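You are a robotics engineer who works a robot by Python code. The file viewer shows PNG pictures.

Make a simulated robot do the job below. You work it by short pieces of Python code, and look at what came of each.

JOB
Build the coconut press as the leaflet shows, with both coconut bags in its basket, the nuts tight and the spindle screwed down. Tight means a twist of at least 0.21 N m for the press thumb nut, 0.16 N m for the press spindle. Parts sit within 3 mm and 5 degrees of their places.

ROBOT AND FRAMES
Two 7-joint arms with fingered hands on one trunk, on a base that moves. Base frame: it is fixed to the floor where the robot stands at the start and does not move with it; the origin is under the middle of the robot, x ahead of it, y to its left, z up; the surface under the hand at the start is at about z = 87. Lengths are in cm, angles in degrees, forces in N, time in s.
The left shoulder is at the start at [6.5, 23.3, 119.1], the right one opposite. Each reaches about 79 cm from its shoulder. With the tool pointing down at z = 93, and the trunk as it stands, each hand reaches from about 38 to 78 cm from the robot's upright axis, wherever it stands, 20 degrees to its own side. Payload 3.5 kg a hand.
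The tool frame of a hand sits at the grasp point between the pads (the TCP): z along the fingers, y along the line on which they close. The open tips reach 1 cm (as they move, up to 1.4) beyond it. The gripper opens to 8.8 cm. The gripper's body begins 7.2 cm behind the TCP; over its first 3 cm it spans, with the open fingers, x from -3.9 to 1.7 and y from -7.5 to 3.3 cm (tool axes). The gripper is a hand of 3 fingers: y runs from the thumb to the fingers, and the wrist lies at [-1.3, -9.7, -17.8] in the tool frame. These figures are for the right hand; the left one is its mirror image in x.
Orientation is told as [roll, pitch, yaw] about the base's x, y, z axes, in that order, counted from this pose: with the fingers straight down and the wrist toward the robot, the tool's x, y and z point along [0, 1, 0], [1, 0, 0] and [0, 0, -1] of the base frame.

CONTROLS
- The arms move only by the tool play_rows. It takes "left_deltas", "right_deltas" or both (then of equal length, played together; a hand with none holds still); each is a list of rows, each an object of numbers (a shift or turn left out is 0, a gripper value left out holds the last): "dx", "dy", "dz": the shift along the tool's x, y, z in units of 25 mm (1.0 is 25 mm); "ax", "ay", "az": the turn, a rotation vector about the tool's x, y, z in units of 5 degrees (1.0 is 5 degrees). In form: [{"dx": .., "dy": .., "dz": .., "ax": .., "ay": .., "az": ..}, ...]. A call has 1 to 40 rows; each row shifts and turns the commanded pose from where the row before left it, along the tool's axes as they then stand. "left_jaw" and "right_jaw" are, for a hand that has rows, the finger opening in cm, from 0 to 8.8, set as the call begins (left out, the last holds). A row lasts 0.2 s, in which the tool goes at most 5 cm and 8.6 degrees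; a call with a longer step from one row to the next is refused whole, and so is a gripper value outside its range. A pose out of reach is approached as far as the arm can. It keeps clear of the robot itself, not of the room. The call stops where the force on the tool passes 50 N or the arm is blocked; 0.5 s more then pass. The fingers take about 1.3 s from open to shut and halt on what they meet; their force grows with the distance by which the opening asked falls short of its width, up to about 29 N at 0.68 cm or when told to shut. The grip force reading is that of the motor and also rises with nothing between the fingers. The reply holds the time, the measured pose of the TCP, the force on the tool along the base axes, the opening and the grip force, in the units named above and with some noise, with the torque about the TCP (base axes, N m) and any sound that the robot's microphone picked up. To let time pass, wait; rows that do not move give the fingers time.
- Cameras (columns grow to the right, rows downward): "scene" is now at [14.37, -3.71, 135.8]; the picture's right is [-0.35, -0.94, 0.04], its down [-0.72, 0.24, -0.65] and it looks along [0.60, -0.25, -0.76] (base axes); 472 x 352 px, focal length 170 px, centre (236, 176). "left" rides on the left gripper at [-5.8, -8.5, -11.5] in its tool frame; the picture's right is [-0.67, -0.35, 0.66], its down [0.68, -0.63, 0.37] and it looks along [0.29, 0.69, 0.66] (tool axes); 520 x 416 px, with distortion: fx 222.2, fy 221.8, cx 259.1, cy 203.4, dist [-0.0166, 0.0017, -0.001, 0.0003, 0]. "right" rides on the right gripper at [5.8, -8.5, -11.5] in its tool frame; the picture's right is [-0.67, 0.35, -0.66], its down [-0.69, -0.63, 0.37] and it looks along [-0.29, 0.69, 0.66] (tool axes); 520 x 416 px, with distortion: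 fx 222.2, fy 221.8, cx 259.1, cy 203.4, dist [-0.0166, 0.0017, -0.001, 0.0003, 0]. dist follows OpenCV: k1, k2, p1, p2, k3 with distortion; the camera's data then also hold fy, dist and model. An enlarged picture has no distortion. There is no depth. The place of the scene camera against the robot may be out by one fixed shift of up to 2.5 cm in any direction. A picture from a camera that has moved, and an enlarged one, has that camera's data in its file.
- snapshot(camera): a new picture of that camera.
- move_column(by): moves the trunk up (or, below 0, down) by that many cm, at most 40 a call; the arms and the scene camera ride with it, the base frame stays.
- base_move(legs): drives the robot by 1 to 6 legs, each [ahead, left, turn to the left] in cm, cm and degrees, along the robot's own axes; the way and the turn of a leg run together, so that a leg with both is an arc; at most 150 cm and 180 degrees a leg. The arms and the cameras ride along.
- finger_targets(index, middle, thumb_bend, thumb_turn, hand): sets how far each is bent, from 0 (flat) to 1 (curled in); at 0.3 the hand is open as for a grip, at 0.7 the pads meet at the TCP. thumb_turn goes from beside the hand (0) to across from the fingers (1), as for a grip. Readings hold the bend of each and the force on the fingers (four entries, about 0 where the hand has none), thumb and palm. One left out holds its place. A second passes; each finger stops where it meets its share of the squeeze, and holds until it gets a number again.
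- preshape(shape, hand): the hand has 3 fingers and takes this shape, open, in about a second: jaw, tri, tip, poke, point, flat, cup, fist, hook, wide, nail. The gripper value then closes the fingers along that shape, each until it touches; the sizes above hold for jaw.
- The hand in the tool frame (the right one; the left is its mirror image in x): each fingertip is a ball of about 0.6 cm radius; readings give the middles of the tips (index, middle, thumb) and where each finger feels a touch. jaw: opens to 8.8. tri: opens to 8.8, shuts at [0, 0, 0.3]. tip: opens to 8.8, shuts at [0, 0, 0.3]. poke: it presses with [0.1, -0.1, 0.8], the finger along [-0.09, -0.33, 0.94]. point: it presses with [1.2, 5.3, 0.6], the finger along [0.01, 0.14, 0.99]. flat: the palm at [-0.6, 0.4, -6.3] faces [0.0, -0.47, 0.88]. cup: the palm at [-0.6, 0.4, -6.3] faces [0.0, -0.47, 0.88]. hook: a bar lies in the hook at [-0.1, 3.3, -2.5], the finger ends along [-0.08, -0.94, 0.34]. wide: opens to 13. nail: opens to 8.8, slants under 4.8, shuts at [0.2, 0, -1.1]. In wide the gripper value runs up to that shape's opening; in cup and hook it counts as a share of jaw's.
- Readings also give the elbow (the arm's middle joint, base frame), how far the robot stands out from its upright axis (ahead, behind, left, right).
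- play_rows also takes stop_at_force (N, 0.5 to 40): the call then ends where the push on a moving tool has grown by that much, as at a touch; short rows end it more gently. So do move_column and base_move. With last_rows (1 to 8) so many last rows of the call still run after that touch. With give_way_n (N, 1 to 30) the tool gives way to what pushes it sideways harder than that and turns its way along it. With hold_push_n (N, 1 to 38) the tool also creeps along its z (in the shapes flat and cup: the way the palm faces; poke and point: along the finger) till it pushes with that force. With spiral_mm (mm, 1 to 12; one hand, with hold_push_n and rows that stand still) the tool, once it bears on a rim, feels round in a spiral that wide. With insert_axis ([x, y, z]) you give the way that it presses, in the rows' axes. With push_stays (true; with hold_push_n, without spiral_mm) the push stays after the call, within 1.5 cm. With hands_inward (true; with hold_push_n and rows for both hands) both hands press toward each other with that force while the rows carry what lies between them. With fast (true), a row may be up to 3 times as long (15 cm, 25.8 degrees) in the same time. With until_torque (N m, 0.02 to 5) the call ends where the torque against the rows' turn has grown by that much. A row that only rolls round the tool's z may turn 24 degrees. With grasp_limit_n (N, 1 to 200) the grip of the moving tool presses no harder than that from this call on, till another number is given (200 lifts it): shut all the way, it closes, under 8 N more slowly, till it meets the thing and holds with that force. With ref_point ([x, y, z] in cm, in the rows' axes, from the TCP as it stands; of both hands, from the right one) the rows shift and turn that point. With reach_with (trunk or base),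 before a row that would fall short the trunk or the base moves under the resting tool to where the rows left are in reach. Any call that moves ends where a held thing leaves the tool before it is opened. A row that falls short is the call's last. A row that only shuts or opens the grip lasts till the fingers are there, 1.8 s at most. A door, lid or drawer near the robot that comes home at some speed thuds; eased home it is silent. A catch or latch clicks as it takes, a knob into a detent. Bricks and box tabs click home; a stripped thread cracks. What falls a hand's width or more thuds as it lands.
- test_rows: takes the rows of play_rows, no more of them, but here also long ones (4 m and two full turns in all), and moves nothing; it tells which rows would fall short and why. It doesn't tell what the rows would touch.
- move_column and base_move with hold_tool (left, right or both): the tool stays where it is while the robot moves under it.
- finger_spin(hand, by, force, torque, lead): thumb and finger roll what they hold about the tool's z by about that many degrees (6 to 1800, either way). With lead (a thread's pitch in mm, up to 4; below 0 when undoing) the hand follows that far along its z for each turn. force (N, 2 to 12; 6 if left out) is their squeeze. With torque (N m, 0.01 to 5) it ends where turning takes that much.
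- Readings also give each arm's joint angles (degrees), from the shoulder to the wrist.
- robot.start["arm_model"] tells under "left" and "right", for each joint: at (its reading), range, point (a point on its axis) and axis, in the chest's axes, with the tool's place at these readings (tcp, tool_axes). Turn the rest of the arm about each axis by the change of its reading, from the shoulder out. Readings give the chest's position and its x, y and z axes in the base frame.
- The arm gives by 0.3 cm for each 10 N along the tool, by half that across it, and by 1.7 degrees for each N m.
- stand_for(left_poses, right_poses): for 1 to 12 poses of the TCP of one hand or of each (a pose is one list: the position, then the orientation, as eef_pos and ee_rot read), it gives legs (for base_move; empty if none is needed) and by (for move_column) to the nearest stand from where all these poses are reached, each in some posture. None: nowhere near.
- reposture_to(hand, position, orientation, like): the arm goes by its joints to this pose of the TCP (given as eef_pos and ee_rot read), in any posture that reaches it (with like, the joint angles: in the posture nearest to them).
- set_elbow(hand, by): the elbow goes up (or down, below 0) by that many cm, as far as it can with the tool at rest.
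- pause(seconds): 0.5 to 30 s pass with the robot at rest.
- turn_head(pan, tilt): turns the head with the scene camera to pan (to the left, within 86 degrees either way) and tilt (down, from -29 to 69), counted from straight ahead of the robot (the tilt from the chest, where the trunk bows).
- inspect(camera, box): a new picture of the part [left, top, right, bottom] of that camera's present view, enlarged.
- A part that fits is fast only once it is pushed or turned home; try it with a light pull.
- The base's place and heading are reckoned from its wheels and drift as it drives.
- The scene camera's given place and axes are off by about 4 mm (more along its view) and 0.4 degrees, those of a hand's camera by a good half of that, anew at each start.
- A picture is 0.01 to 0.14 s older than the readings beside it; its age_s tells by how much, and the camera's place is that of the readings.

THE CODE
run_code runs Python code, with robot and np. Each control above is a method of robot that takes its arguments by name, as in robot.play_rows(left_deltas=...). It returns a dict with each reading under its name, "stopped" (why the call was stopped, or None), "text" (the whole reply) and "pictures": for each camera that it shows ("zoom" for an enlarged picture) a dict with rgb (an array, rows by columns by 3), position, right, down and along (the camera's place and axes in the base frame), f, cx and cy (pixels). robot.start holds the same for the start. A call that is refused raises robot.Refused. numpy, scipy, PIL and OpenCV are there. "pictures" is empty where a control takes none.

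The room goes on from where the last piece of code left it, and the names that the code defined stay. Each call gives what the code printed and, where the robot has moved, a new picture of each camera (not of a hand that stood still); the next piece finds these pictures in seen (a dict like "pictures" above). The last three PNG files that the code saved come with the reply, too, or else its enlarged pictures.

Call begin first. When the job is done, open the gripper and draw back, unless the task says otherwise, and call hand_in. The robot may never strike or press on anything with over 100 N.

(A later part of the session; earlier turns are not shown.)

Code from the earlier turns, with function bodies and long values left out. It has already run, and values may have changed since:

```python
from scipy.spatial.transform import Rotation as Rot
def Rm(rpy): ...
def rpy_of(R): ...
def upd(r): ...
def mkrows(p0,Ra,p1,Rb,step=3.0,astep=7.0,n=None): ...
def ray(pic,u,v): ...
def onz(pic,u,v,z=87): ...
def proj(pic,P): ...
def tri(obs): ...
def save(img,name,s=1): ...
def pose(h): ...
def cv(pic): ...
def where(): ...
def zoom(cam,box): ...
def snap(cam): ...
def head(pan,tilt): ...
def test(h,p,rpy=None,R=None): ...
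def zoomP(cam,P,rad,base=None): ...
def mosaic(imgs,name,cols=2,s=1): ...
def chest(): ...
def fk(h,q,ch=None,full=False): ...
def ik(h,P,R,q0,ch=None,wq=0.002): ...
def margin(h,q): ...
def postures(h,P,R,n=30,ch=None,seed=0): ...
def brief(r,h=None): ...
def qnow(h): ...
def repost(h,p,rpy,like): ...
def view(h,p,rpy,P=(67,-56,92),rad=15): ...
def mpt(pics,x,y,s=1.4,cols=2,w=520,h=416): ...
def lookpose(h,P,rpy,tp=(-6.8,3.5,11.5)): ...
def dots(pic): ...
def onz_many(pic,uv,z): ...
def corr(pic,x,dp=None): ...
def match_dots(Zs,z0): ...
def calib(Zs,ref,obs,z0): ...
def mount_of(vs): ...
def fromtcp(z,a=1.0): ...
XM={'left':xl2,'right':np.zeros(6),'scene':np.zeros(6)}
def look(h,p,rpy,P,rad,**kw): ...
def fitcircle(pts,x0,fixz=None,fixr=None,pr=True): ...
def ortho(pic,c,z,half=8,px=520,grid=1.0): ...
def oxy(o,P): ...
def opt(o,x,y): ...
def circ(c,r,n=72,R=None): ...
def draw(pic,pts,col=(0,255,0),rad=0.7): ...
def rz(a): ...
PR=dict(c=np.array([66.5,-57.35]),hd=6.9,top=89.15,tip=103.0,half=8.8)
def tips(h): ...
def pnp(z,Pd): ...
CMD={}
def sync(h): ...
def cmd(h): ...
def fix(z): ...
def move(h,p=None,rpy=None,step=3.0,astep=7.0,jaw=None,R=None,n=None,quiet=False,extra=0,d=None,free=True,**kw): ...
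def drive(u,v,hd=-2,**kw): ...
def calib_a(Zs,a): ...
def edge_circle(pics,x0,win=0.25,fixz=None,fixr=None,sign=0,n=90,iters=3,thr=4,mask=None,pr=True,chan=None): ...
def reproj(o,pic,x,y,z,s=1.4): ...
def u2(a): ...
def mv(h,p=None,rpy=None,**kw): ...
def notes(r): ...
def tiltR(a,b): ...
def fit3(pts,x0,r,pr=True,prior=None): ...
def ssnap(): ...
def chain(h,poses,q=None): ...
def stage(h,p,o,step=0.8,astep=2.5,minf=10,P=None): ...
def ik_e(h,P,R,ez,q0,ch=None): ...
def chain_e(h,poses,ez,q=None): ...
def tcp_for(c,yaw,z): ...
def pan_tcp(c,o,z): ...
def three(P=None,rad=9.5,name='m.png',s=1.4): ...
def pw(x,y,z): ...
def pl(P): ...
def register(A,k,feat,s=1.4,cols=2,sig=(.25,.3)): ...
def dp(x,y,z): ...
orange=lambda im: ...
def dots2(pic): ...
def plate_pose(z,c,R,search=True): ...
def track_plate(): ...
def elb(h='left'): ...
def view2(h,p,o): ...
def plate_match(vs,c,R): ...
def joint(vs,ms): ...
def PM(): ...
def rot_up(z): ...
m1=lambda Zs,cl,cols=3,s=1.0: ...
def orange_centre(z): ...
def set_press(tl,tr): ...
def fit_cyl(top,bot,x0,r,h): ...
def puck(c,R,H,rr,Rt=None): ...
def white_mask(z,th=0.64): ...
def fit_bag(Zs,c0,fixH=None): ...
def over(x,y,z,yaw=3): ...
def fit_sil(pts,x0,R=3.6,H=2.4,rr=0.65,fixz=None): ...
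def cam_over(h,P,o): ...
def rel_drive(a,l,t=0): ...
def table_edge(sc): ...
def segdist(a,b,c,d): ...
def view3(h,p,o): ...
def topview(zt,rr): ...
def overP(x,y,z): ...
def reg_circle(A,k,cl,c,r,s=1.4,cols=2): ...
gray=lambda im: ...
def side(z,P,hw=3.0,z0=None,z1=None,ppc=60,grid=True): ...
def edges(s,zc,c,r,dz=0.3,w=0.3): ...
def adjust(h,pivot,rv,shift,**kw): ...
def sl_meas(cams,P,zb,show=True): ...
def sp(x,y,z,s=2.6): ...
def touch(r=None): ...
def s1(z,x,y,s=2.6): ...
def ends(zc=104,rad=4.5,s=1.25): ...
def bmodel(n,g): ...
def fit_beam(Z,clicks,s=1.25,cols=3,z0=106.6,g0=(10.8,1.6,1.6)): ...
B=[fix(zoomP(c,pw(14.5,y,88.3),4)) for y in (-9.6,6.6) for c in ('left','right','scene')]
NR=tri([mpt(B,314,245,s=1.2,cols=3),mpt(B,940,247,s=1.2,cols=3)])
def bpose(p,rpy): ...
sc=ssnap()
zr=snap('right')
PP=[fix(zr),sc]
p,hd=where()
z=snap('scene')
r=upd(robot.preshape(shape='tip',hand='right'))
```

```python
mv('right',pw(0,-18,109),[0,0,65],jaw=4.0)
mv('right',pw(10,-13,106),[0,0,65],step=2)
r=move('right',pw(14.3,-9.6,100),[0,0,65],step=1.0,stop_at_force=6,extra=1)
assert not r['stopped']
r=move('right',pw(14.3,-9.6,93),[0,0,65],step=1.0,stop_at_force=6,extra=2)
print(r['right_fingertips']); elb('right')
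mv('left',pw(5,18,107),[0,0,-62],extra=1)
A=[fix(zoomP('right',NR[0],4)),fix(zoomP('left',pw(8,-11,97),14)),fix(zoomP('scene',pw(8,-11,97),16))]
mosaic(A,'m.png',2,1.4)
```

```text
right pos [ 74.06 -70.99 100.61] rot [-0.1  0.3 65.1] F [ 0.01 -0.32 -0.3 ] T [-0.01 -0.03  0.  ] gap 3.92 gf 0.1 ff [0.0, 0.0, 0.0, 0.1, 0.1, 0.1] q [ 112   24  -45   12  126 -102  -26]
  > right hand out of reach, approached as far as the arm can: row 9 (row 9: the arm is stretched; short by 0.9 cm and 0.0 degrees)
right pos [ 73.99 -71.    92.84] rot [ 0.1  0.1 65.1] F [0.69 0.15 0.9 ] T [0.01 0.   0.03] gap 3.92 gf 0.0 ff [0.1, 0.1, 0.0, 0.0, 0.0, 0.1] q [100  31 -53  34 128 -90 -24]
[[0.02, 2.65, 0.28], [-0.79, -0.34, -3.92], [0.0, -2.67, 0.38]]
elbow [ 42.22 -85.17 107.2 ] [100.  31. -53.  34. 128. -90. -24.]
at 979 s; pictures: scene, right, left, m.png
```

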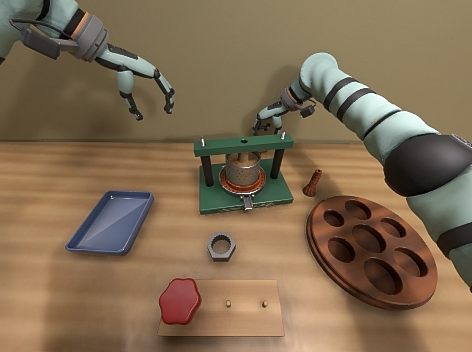

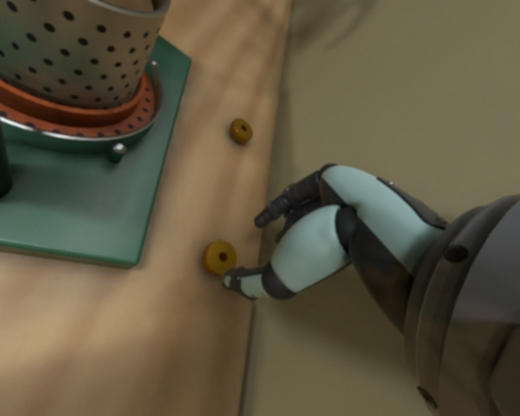

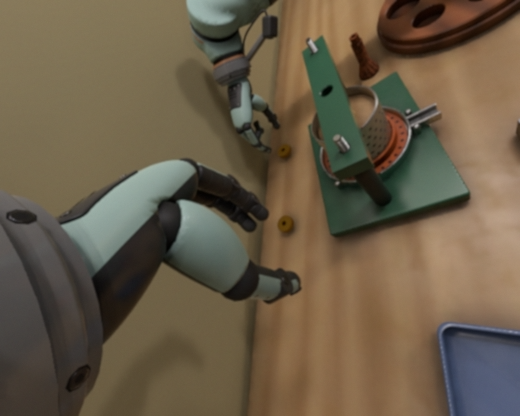

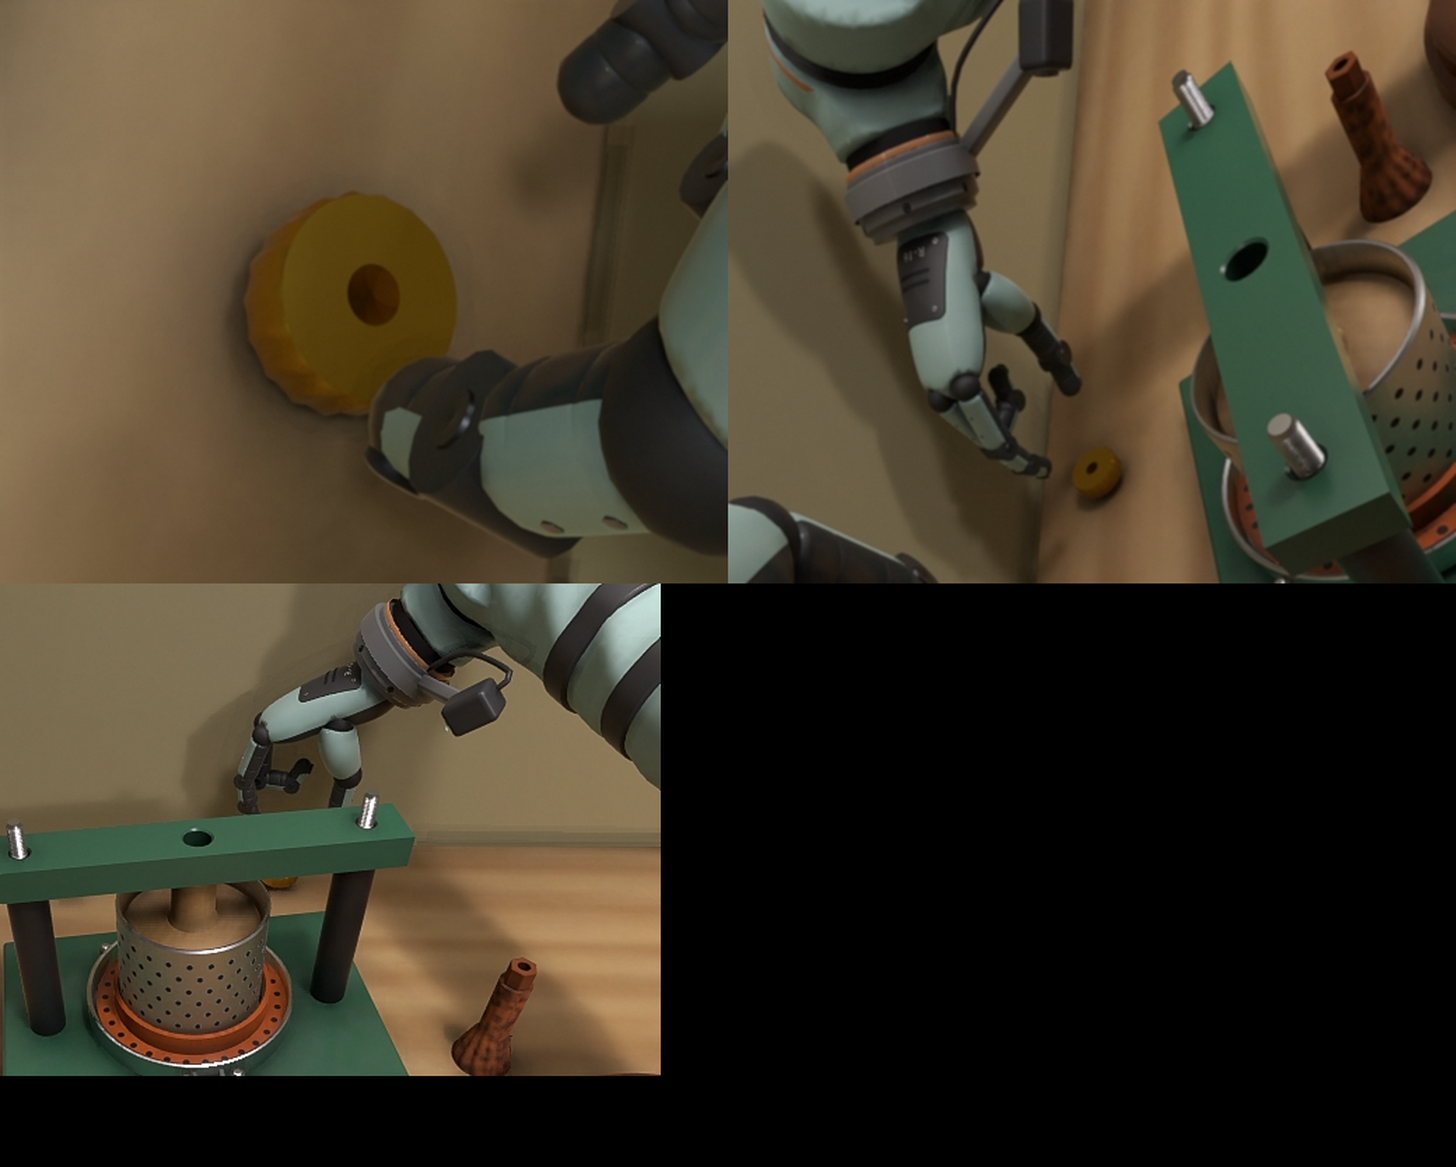

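```python
P,e=tri([mpt(A,373,295),mpt(A,1093,468)]); print(P,pl(P),e)
for zt in (88.3,88.5):
    c=onz(*mpt(A,373,295),z=zt); pts=np.array([onz(*mpt(A,x,y),z=zt) for x,y in ((283,285),(305,222),(360,193),(420,215),(456,295),(310,365),(440,245))])
    print(zt,c,np.linalg.norm(pts-c,axis=1))
pts=np.array([onz(*mpt(A,x,y),z=87.15) for x,y in ((245,300),(252,345),(268,380),(295,402),(325,414),(251,262))]); print(np.linalg.norm((pts-c)[:,:2],axis=1))
Pt,Rt=pose('right'); print(Rt.T@(c-Pt))
O=[ortho(A[0],c,88.5,half=2.5,px=600),ortho(A[0],c,87.15,half=2.5,px=600)]
mosaic(O,'m.png',2,1)
```

```text
[ 74.41 -70.81  88.51] [14.34 -9.61 88.51] [0.01, 0.01]
88.3 [ 74.55 -70.74  88.3 ] [1.45 1.46 1.49 1.53 1.47 1.44 1.47]
88.5 [ 74.43 -70.8   88.5 ] [1.43 1.45 1.48 1.51 1.46 1.42 1.45]
[1.28 1.26 1.33 1.35 1.43 1.37]
[-0.3   0.37  4.35]
at 979 s; pictures: m.png
```

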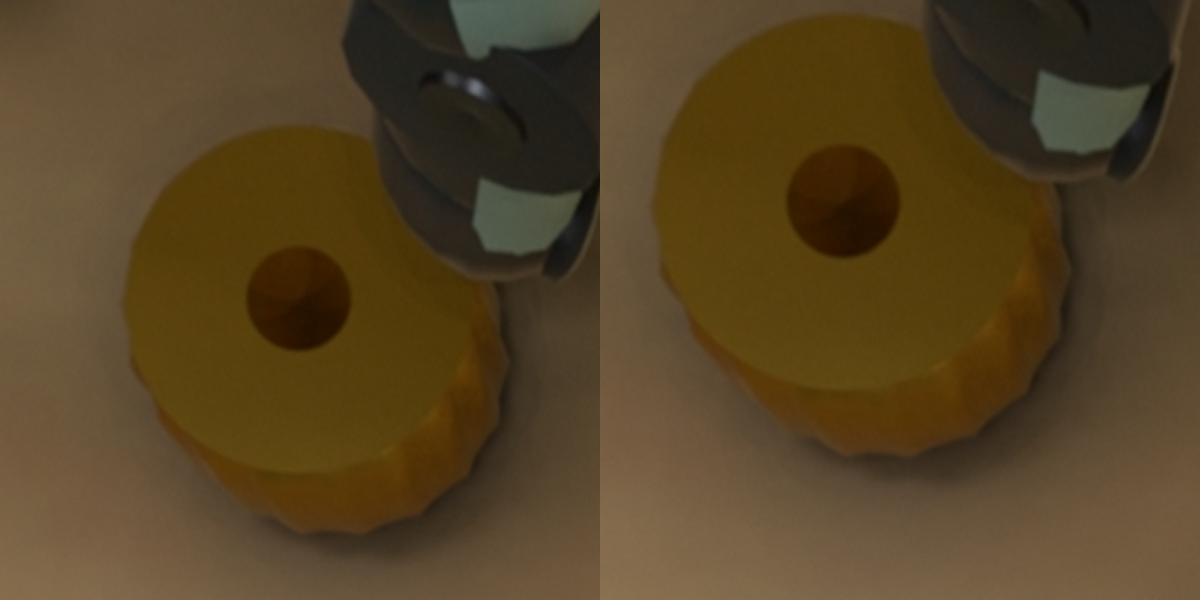

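```python
N=np.array([74.42,-70.8,88.5]); R=Rm([0,0,65]); Pg=N-R@np.array([0,-0.1,0]); Pg[2]=88.25
r=move('right',Pg+[0,0,2.2],[0,0,65],step=0.6,stop_at_force=4,extra=2)
assert not r['stopped']
z=fix(zoomP('right',N,3.5)); Pt,Rt=pose('right')
mosaic([ortho(z,N,88.5,half=2.5,px=600),z],'m.png',2,1.2); print(Rt.T@(N-Pt))
```

```text
right pos [ 74.09 -70.58  90.31] rot [ 0.2  0.  65.1] F [0.34 0.23 0.  ] T [ 0.03  0.02 -0.02] gap 3.92 gf 0.0 ff [0.0, 0.1, 0.1, 0.0, 0.0, 0.0] q [ 98  30 -53  34 126 -88 -26]
[-0.4  -0.06  1.81]
at 980 s; pictures: scene, right, m.png
```

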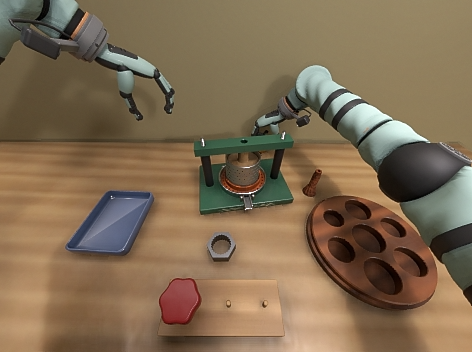

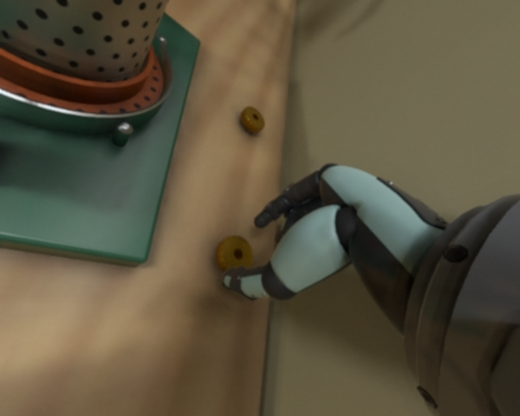

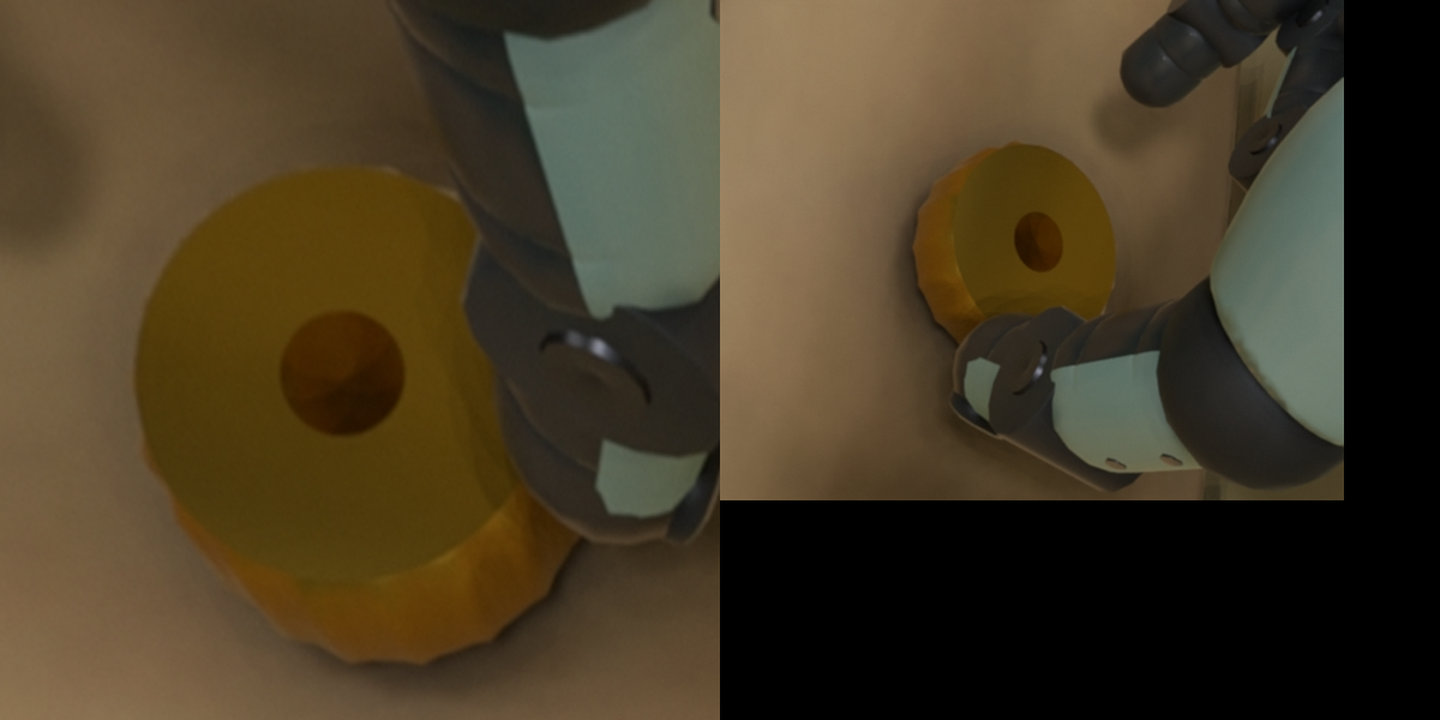

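```python
def mpose(h,n=4):
    Ps=[];Rs=[]
    for i in range(n):
        upd(robot.play_rows(**{h+'_deltas':[{'dx':0}]})); P,R=pose(h); Ps.append(P); Rs.append(R)
    return np.mean(Ps,0),Rot.from_matrix(np.array(Rs)).mean().as_matrix()
def resync(h,n=4):
    CMD[h]=mpose(h,n); return CMD[h]
print(resync('right')[0])
N=np.array([74.38,-70.74,88.5]); Pg=N-R@np.array([0,-0.1,0]); Pg[2]=88.25
r=move('right',Pg+[0,0,1.4],[0,0,65],step=0.4,stop_at_force=4,extra=2,free=False)
Pt,Rt=mpose('right',3); print(Pt)
z=fix(zoomP('right',N,3.5))
mosaic([ortho(z,N,88.5,half=2.5,px=600),z],'m.png',2,1.2); print(Rt.T@(N-Pt))
```

```text
[ 74.09 -70.58  90.31]
right pos [ 74.55 -70.68  89.74] rot [ 0.  -0.5 65.1] F [-0.13 -0.8  -0.7 ] T [0.01 0.   0.01] gap 3.92 gf 0.0 ff [0.1, 0.1, 0.1, 0.0, 0.0, 0.1] q [ 98  29 -52  31 126 -87 -29]
[ 74.56 -70.69  89.73]
[ 0.14 -0.13  1.23]
at 983 s; pictures: scene, right, m.png
```

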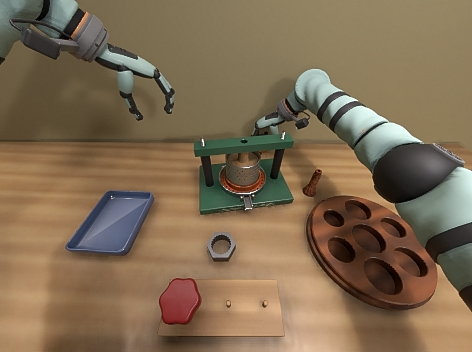

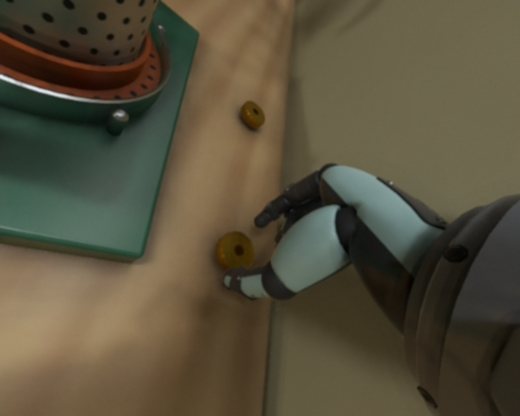

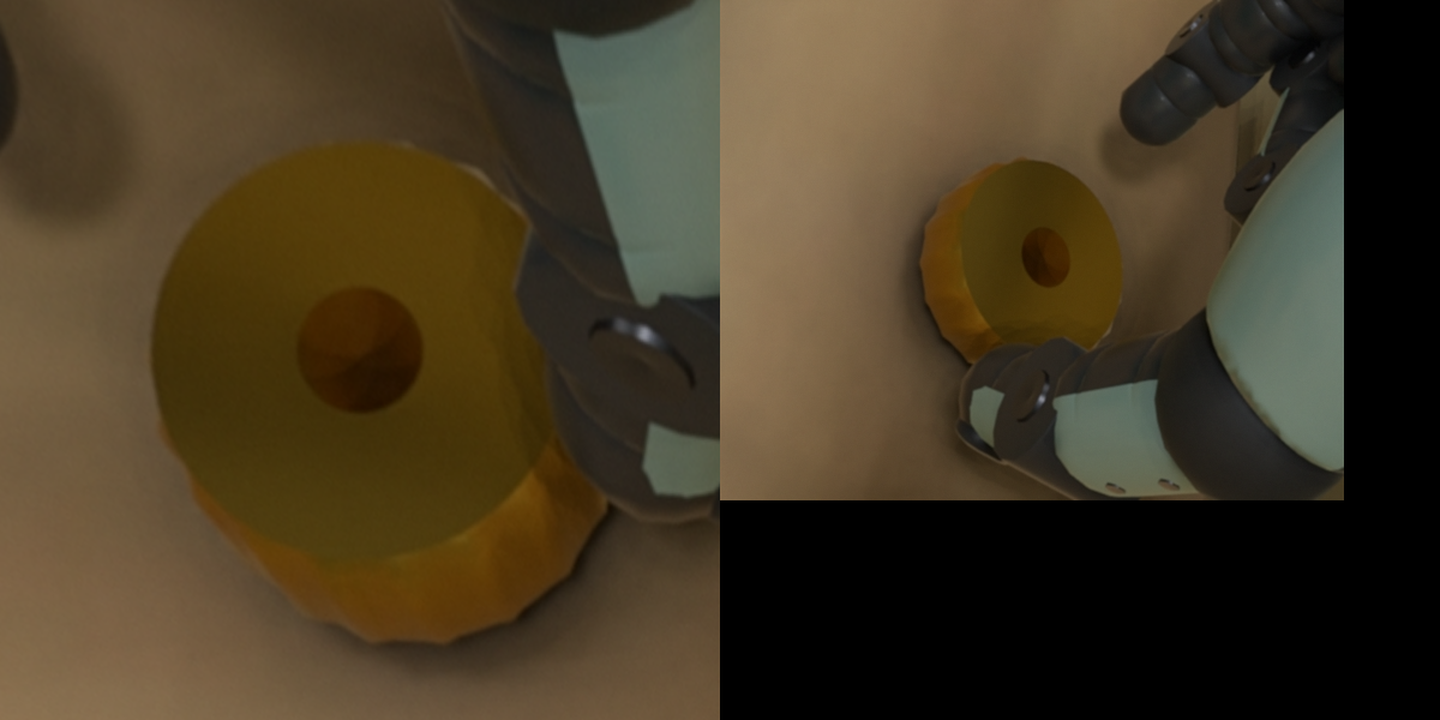

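```python
r=move('right',d=[-0.05,0.02,-1.45],step=0.3,stop_at_force=3,extra=2,free=False)
print(tips('right'))
if not r['stopped']:
    r=move('right',jaw=0,n=1,extra=6,grasp_limit_n=9,free=False); touch(); print(r['right_fingertips'])
A=[fix(zoomP('right',N,3.5)),fix(zoomP('left',N,5))]
mosaic(A,'m.png',2,1.5)
```

```text
right pos [ 74.76 -70.62  88.35] rot [ 0.  -0.5 65.1] F [0.73 0.06 0.  ] T [0.02 0.01 0.02] gap 3.92 gf 0.0 ff [0.0, 0.0, 0.1, 0.0, 0.0, 0.0] q [ 97  28 -52  30 125 -86 -30]
[[ 75.86 -68.21  88.09]
 [ 75.32 -71.29  92.27]
 [ 73.63 -73.04  87.95]]
right pos [ 74.63 -70.71  88.33] rot [ 0.  -0.5 65.1] F [-0.02  0.63  0.2 ] T [0.04 0.01 0.02] gap 2.53 gf 9.1 ff [7.9, 0.1, 0.0, 0.0, 8.1, 0.0] q [ 96  29 -52  31 125 -86 -30]
['right_touch: [[0.12, 1.44, 0.29], -, [0.03, -1.6, 0.19]]']
[[0.09, 1.71, 0.37], [-0.7, -0.15, -4.92], [0.1, -2.04, 0.23]]
at 987 s; pictures: scene, right, m.png
```

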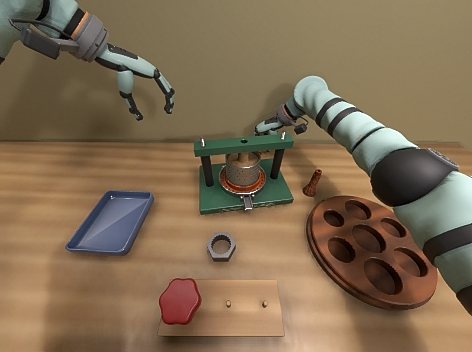

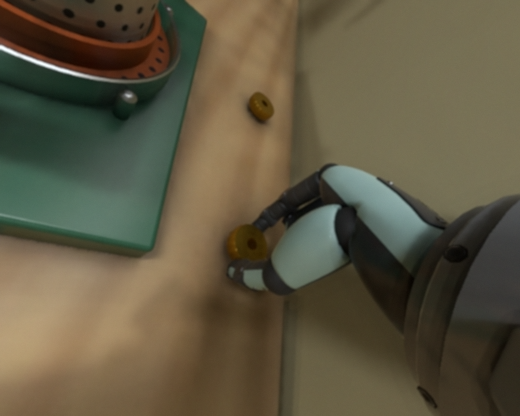

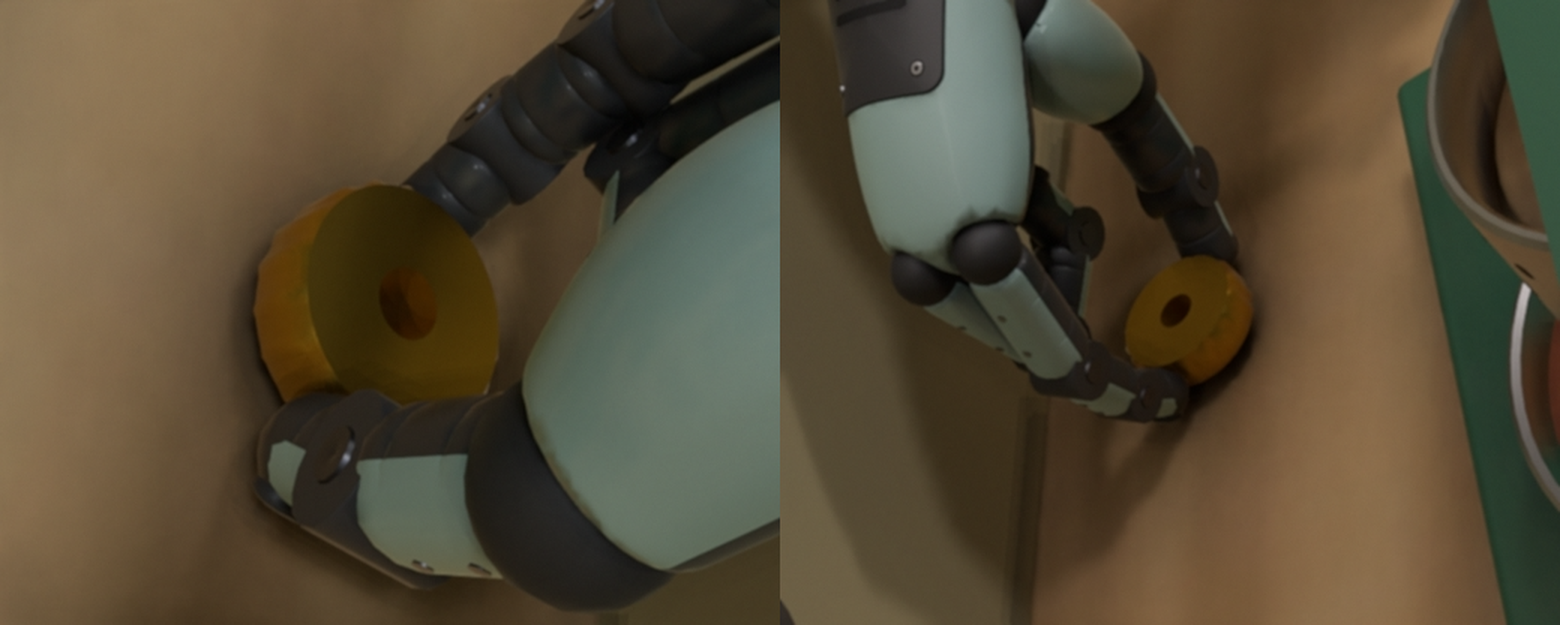

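```python
NB=[205,205,305,285]
n0=zoom('right',NB)
r=move('right',d=[0,0,1.5],step=0.4,extra=3,free=False); touch()
n1=zoom('right',NB); zl=fix(zoomP('left',N+[0,0,1.5],5))
mosaic([n0,n1,zl],'m.png',3,1.2)
chain('right',[(pw(13,-10.5,94),[0,0,65]),(pw(10.5,-12,100),[0,0,65]),(pw(7,-12,105.5),[0,0,65]),(pw(0,-8.8,105.5),[0,0,65]),(pw(0,-8.8,104),[0,0,80]),(pw(0,-8.8,104),[0,0,40]),(pw(0,-8.8,104),[0,0,0]),(pw(0,-8.8,104),[0,0,-30]),(pw(0,-8.8,104),[0,0,-55])])
```

```text
right pos [ 74.66 -70.8   89.62] rot [ 0.  -0.5 65.1] F [ 0.21  0.29 -0.5 ] T [ 0.04 -0.01 -0.03] gap 2.53 gf 8.7 ff [8.1, 0.0, 0.1, 0.1, 8.0, 0.0] q [ 98  29 -52  31 126 -87 -28]
['right_touch: [[0.14, 1.44, 0.23], -, [-0.05, -1.67, 0.18]]']
[ 73.11 -71.75  94.  ] [0, 0, 65] [ 99.  35. -52.  39. 128. -91. -21.] 0.0 36 elb [ 42. -87. 107.] wr [ 70. -81. 112.]
[ 70.67 -73.36 100.  ] [0, 0, 65] [102.  42. -52.  49. 133. -97. -12.] 0.0 31 elb [ 41. -90. 109.] wr [ 68. -83. 118.]
[ 67.18 -73.5  105.5 ] [0, 0, 65] [ 105.   49.  -52.   60.  138. -100.   -3.] 0.0 26 elb [ 40. -93. 112.] wr [ 64. -83. 123.]
[ 60.05 -70.59 105.5 ] [0, 0, 65] [101.  58. -52.  86. 136. -93.  10.] 0.0 28 elb [ 37. -97. 112.] wr [ 57. -80. 123.]
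[ 60.05 -70.59 104.  ] [0, 0, 80] [  99.   54.  -49.   79.  144. -101.   -4.] 0.0 20 elb [ 38. -96. 110.] wr [ 60. -80. 122.]
[ 60.05 -70.59 104.  ] [0, 0, 40] [101.  62. -54.  98. 117. -87.  41.] 0.01 46 elb [ 36. -98. 112.] wr [ 53. -78. 122.]
[ 60.05 -70.59 104.  ] [0, 0, 0] [ 113.   61.  -68.  104.  107. -100.   95.] 0.01 40 elb [ 36. -96. 116.] wr [ 50. -72. 122.]
[ 60.05 -70.59 104.  ] [0, 0, -30] [ 127.   54.  -85.  100.  117. -113.  132.] 0.0 40 elb [ 37. -92. 121.] wr [ 51. -67. 122.]
[ 60.05 -70.59 104.  ] [0, 0, -55] [ 136.   46.  -99.   90.  132. -120.  156.] 0.0 16 elb [ 37. -87. 124.] wr [ 53. -63. 122.]
at 989 s; pictures: scene, right, m.png
```

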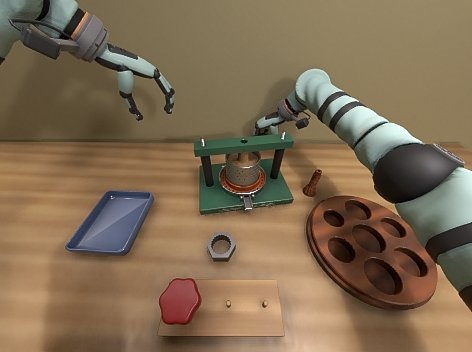

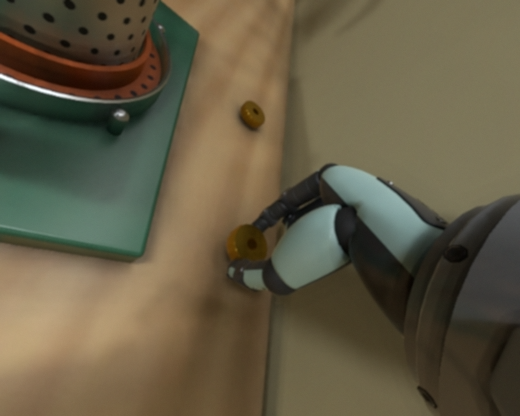

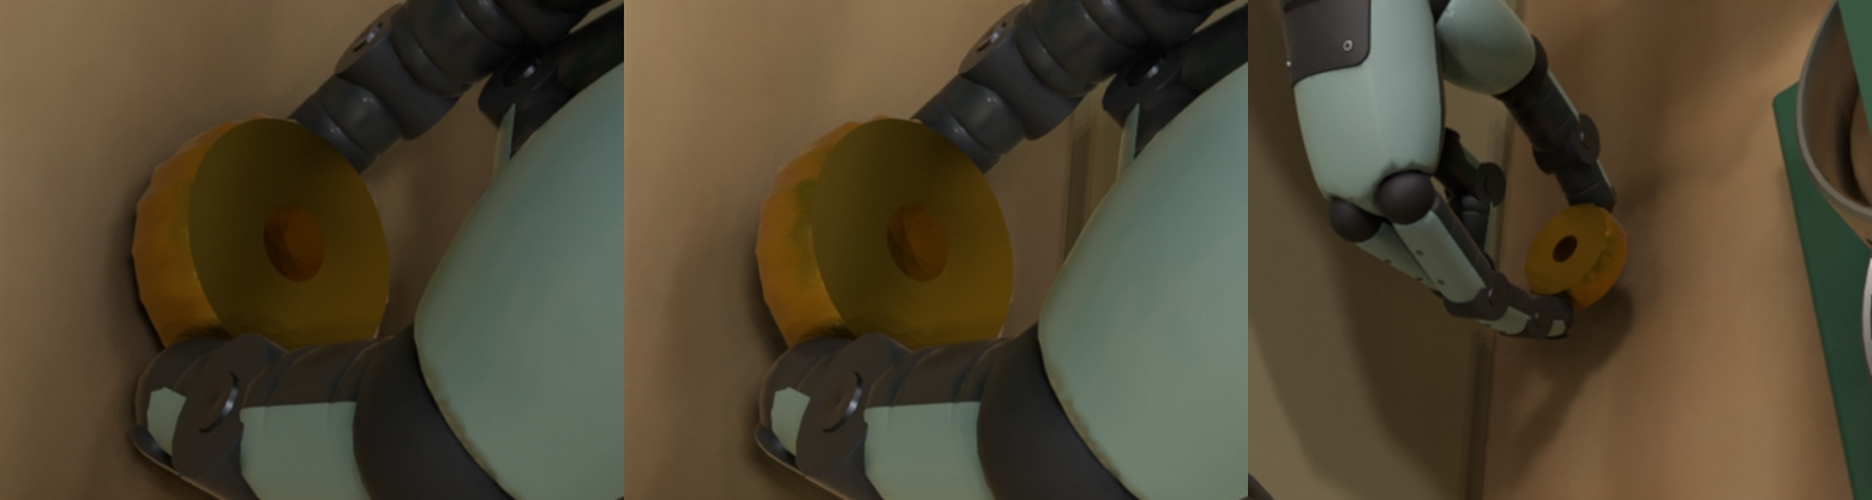

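```python
def intool(z,u,v,zt):
    """point on the tool-frame plane z=zt"""
    P,R=z['tcp']; q=corr(fromtcp(z,1.0),XM[z['cam']]); o,d=ray(q,u,v); o=R.T@(o-P); d=R.T@d
    return o+d*(zt-o[2])/d[2]
print({k:type(v) for k,v in n1.items()})
z=zoomP('right',N+[0,0,1.3],3); mosaic([z],'m0.png',1,1.5)
mv('right',pw(13,-10.5,94),[0,0,65],step=1.2)
mv('right',pw(10.5,-12,100),[0,0,65],step=1.2)
mv('right',pw(7,-12,106),[0,0,65],step=1.2)
mv('right',pw(2,-9.5,106),[0,0,75],step=1.2,astep=4)
mv('left',pw(3,17,107),[0,0,-72],extra=1)
r=move('right',pw(0,-8.75,105.3),[0,0,80],step=0.6,astep=3,extra=3); touch()
Pn=pw(0,-8.81,103.3)
A=[fix(zoomP('left',Pn+[0,0,.7],3)),fix(zoomP('scene',Pn+[0,0,.7],3)),zoomP('right',Pn+[0,0,.7],3.5)]
Ss=[side(a,Pn,3,100.5,107,100) for a in A[:2]]
mosaic(Ss+[A[2]],'m.png',3,1.0)
```

```text
{'position': <class 'numpy.ndarray'>, 'right': <class 'numpy.ndarray'>, 'down': <class 'numpy.ndarray'>, 'along': <class 'numpy.ndarray'>, 'f': <class 'float'>, 'cx': <class 'float'>, 'cy': <class 'float'>, 'age_s': <class 'float'>, 'rgb': <class 'numpy.ndarray'>, 'W': <class 'bool'>}
right pos [ 60.13 -70.51 105.25] rot [-0.1  0.1 80. ] F [-0.02 -0.22 -1.  ] T [ 0.04  0.   -0.01] gap 2.53 gf 8.8 ff [8.0, 0.1, 0.0, 0.0, 8.1, 0.1] q [ 100   54  -48   78  145 -103   -2]
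['right_touch: [[0.07, 1.44, 0.26], -, [-0.05, -1.54, 0.13]]']
at 998 s; pictures: scene, right, left, m0.png, m.png
```

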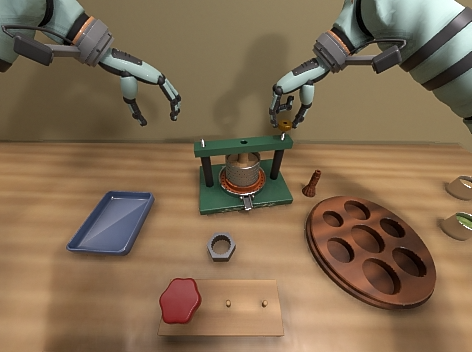

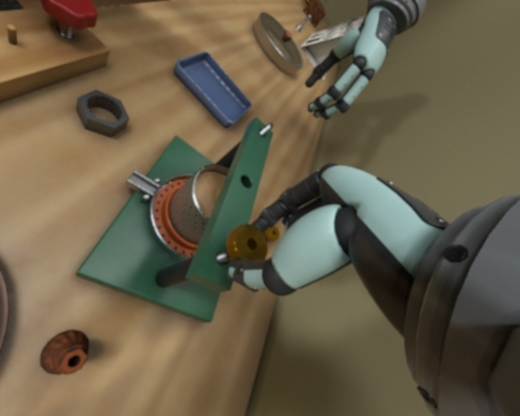

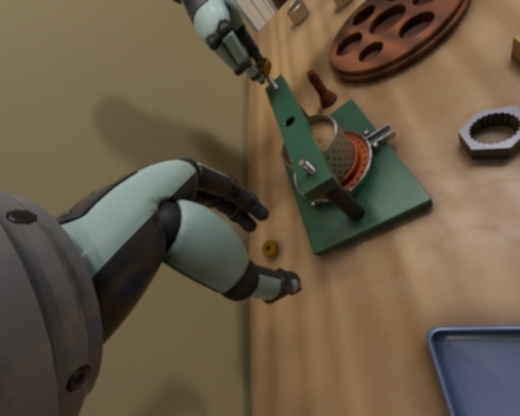

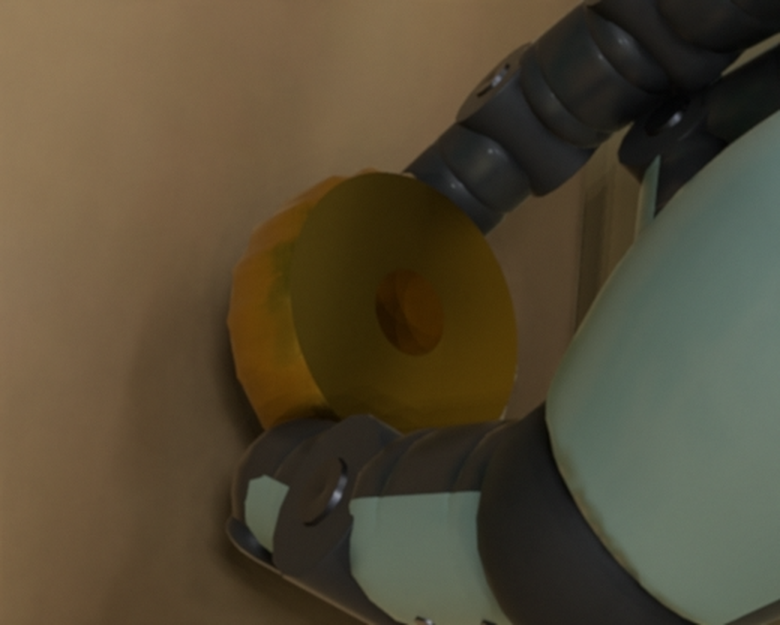

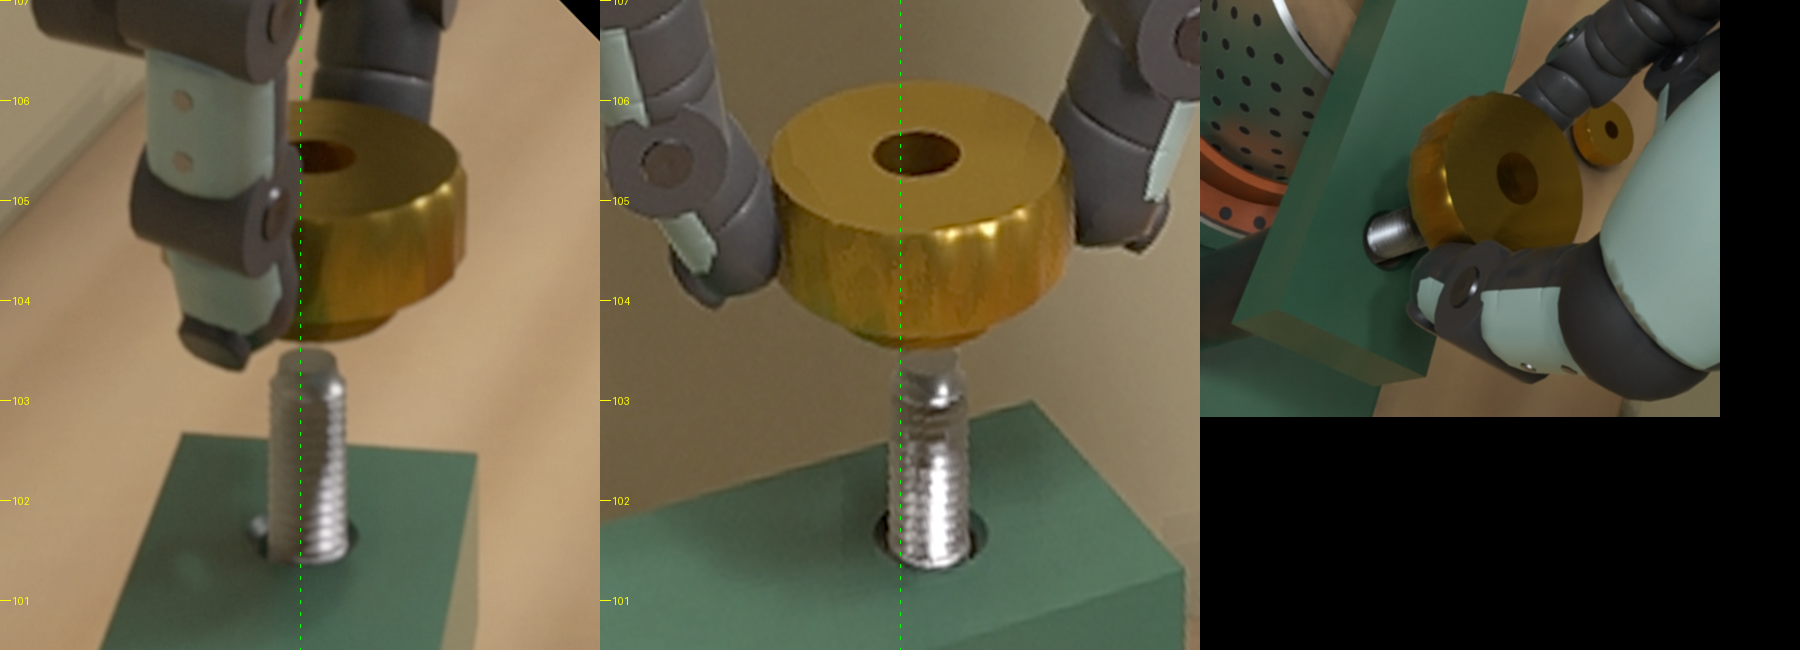

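```python
print(intool(z,410/1.5,311/1.5,-0.17))
r=adjust('right',Pn,[0,0,0],[0.08,-0.146,-0.35],extra=3)
def nutview(other,h,Pn,z0=100.5,z1=107):
    A=[fix(zoomP(other,Pn+[0,0,.5],3)),fix(zoomP('scene',Pn+[0,0,.5],3)),zoomP(h,Pn+[0,0,.5],3.5)]
    Ss=[side(a,Pn,3,z0,z1,100) for a in A[:2]]
    mosaic(Ss+[A[2]],'m.png',3,1.0); print([ (rz(-PR['hd'])@s['e'])[:2] for s in Ss]); return A
A=nutview('left','right',Pn)
```

```text
[ 0.1   0.06 -0.17]
right pos [ 60.2  -70.72 104.94] rot [-0.1  0.1 80. ] F [-0.05 -0.44 -0.7 ] T [-0.06  0.05  0.03] gap 2.53 gf 9.2 ff [7.9, 0.0, 0.0, 0.0, 7.9, 0.0] q [ 100   54  -48   78  144 -103   -2]
[array([-0.99, -0.15]), array([-0.43, -0.9 ])]
at 999 s; pictures: scene, right, m.png
```

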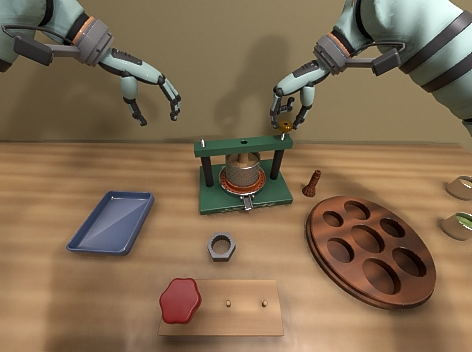

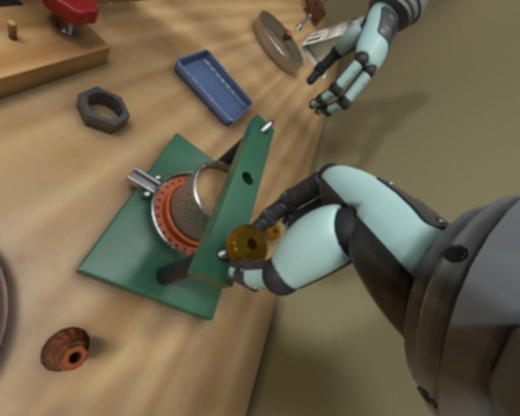

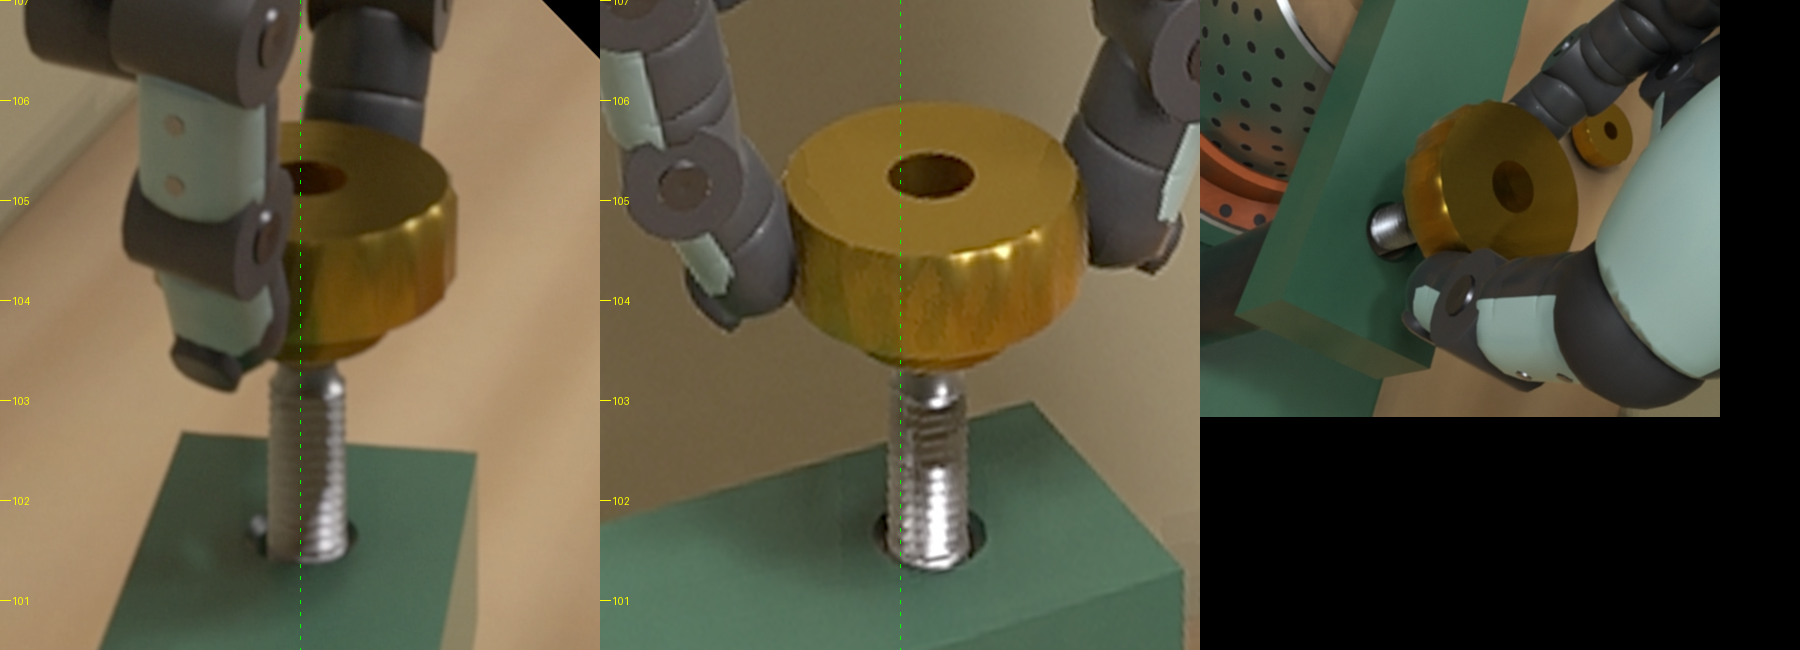

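```python
r=adjust('right',Pn,[0,0,0],[-0.01,0.03,-1.2],step=0.08,extra=2,stop_at_force=2.0); touch()
print([l for l in r['text'].split('\n') if 'mean' in l])
A=nutview('left','right',Pn)
```

```text
right pos [ 60.26 -70.64 103.83] rot [-0.   0.1 79.9] F [ 0.   0.  -0.6] T [0.   0.05 0.  ] gap 2.53 gf 8.9 ff [8.1, 0.1, 0.0, 0.0, 8.0, 0.0] q [  98   54  -48   80  143 -101   -3]
['right_touch: [[0.16, 1.31, 0.25], -, [-0.03, -1.59, 0.21]]']
['left_mean force: [0.3, 0.2, -0.22]', 'right_mean force: [-0.09, -0.12, -0.33]']
[array([-0.99, -0.15]), array([-0.43, -0.9 ])]
at 1003 s; pictures: scene, right, m.png
```

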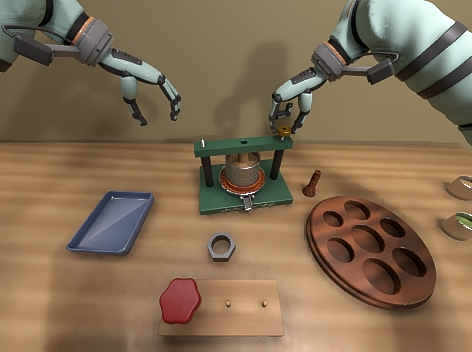

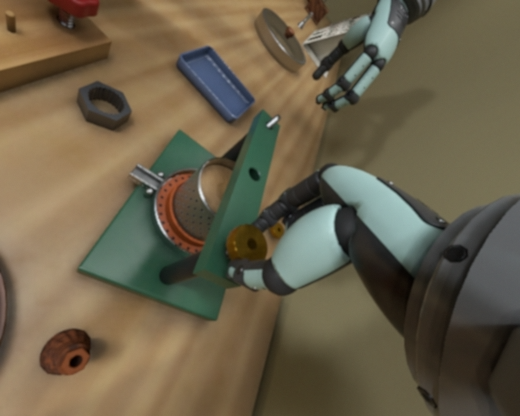

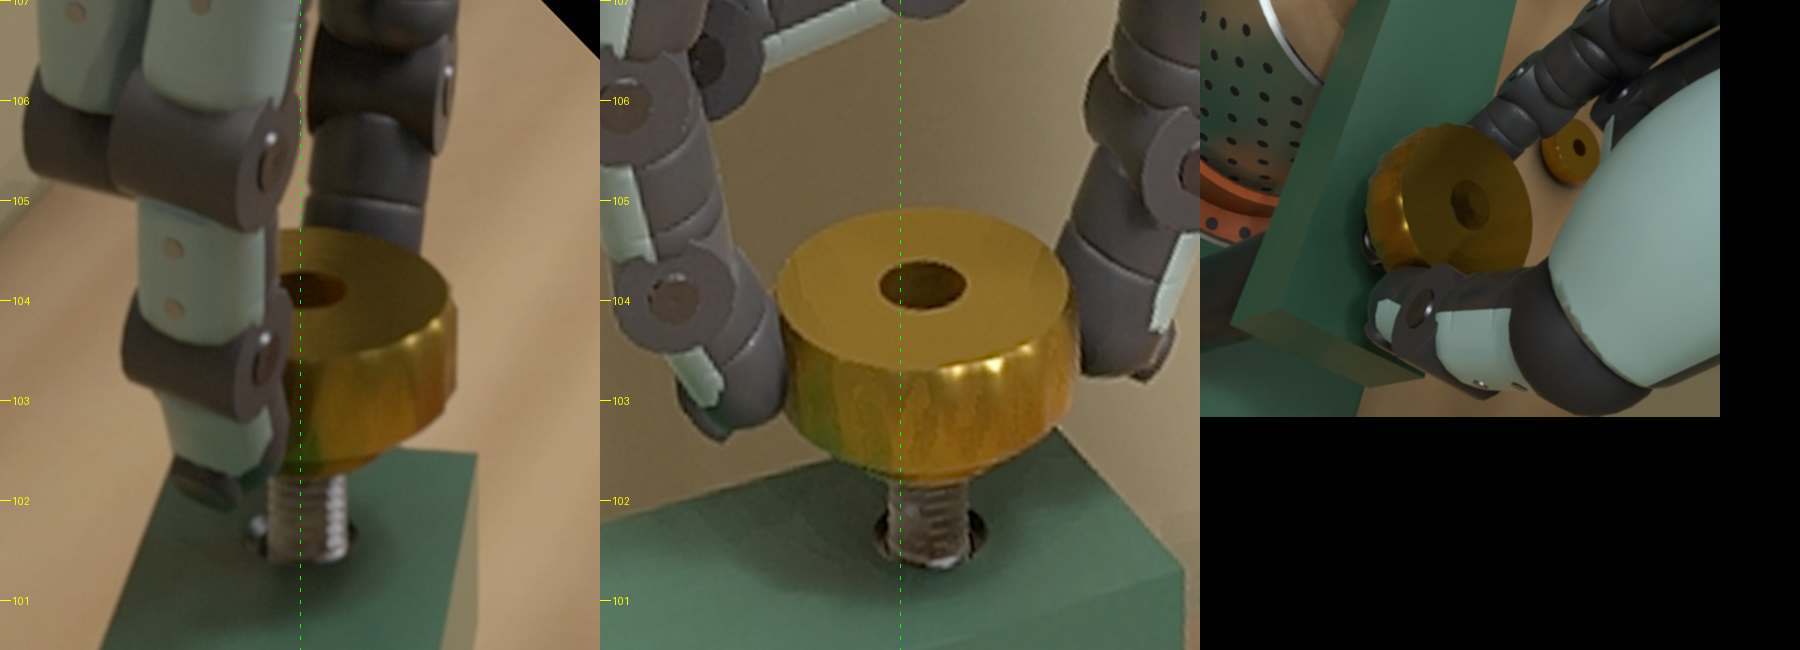

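```python
r=adjust('right',Pn,[0,0,0],[0,-0.02,-1.2],step=0.08,extra=2,stop_at_force=2.0); touch()
print([l for l in r['text'].split('\n') if 'mean' in l])
A=nutview('left','right',Pn)
```

```text
right pos [ 60.14 -70.71 103.41] rot [-0.1  0.1 79.9] F [ 1.05 -0.25 -0.1 ] T [ 0.04  0.   -0.03] gap 2.5 gf 9.0 ff [8.3, 0.0, 0.0, 0.0, 8.3, 0.0] q [  98   54  -48   80  142 -101   -3]
STOPPED stopped in row 7 (right hand): the force on the tool changed by as much as was asked; the commanded pose now l
['right_touch: [[0.07, 1.38, 0.35], -, [-0.05, -1.61, 0.14]]']
[]
[array([-0.99, -0.15]), array([-0.43, -0.9 ])]
at 1005 s; pictures: scene, right, m.png
```

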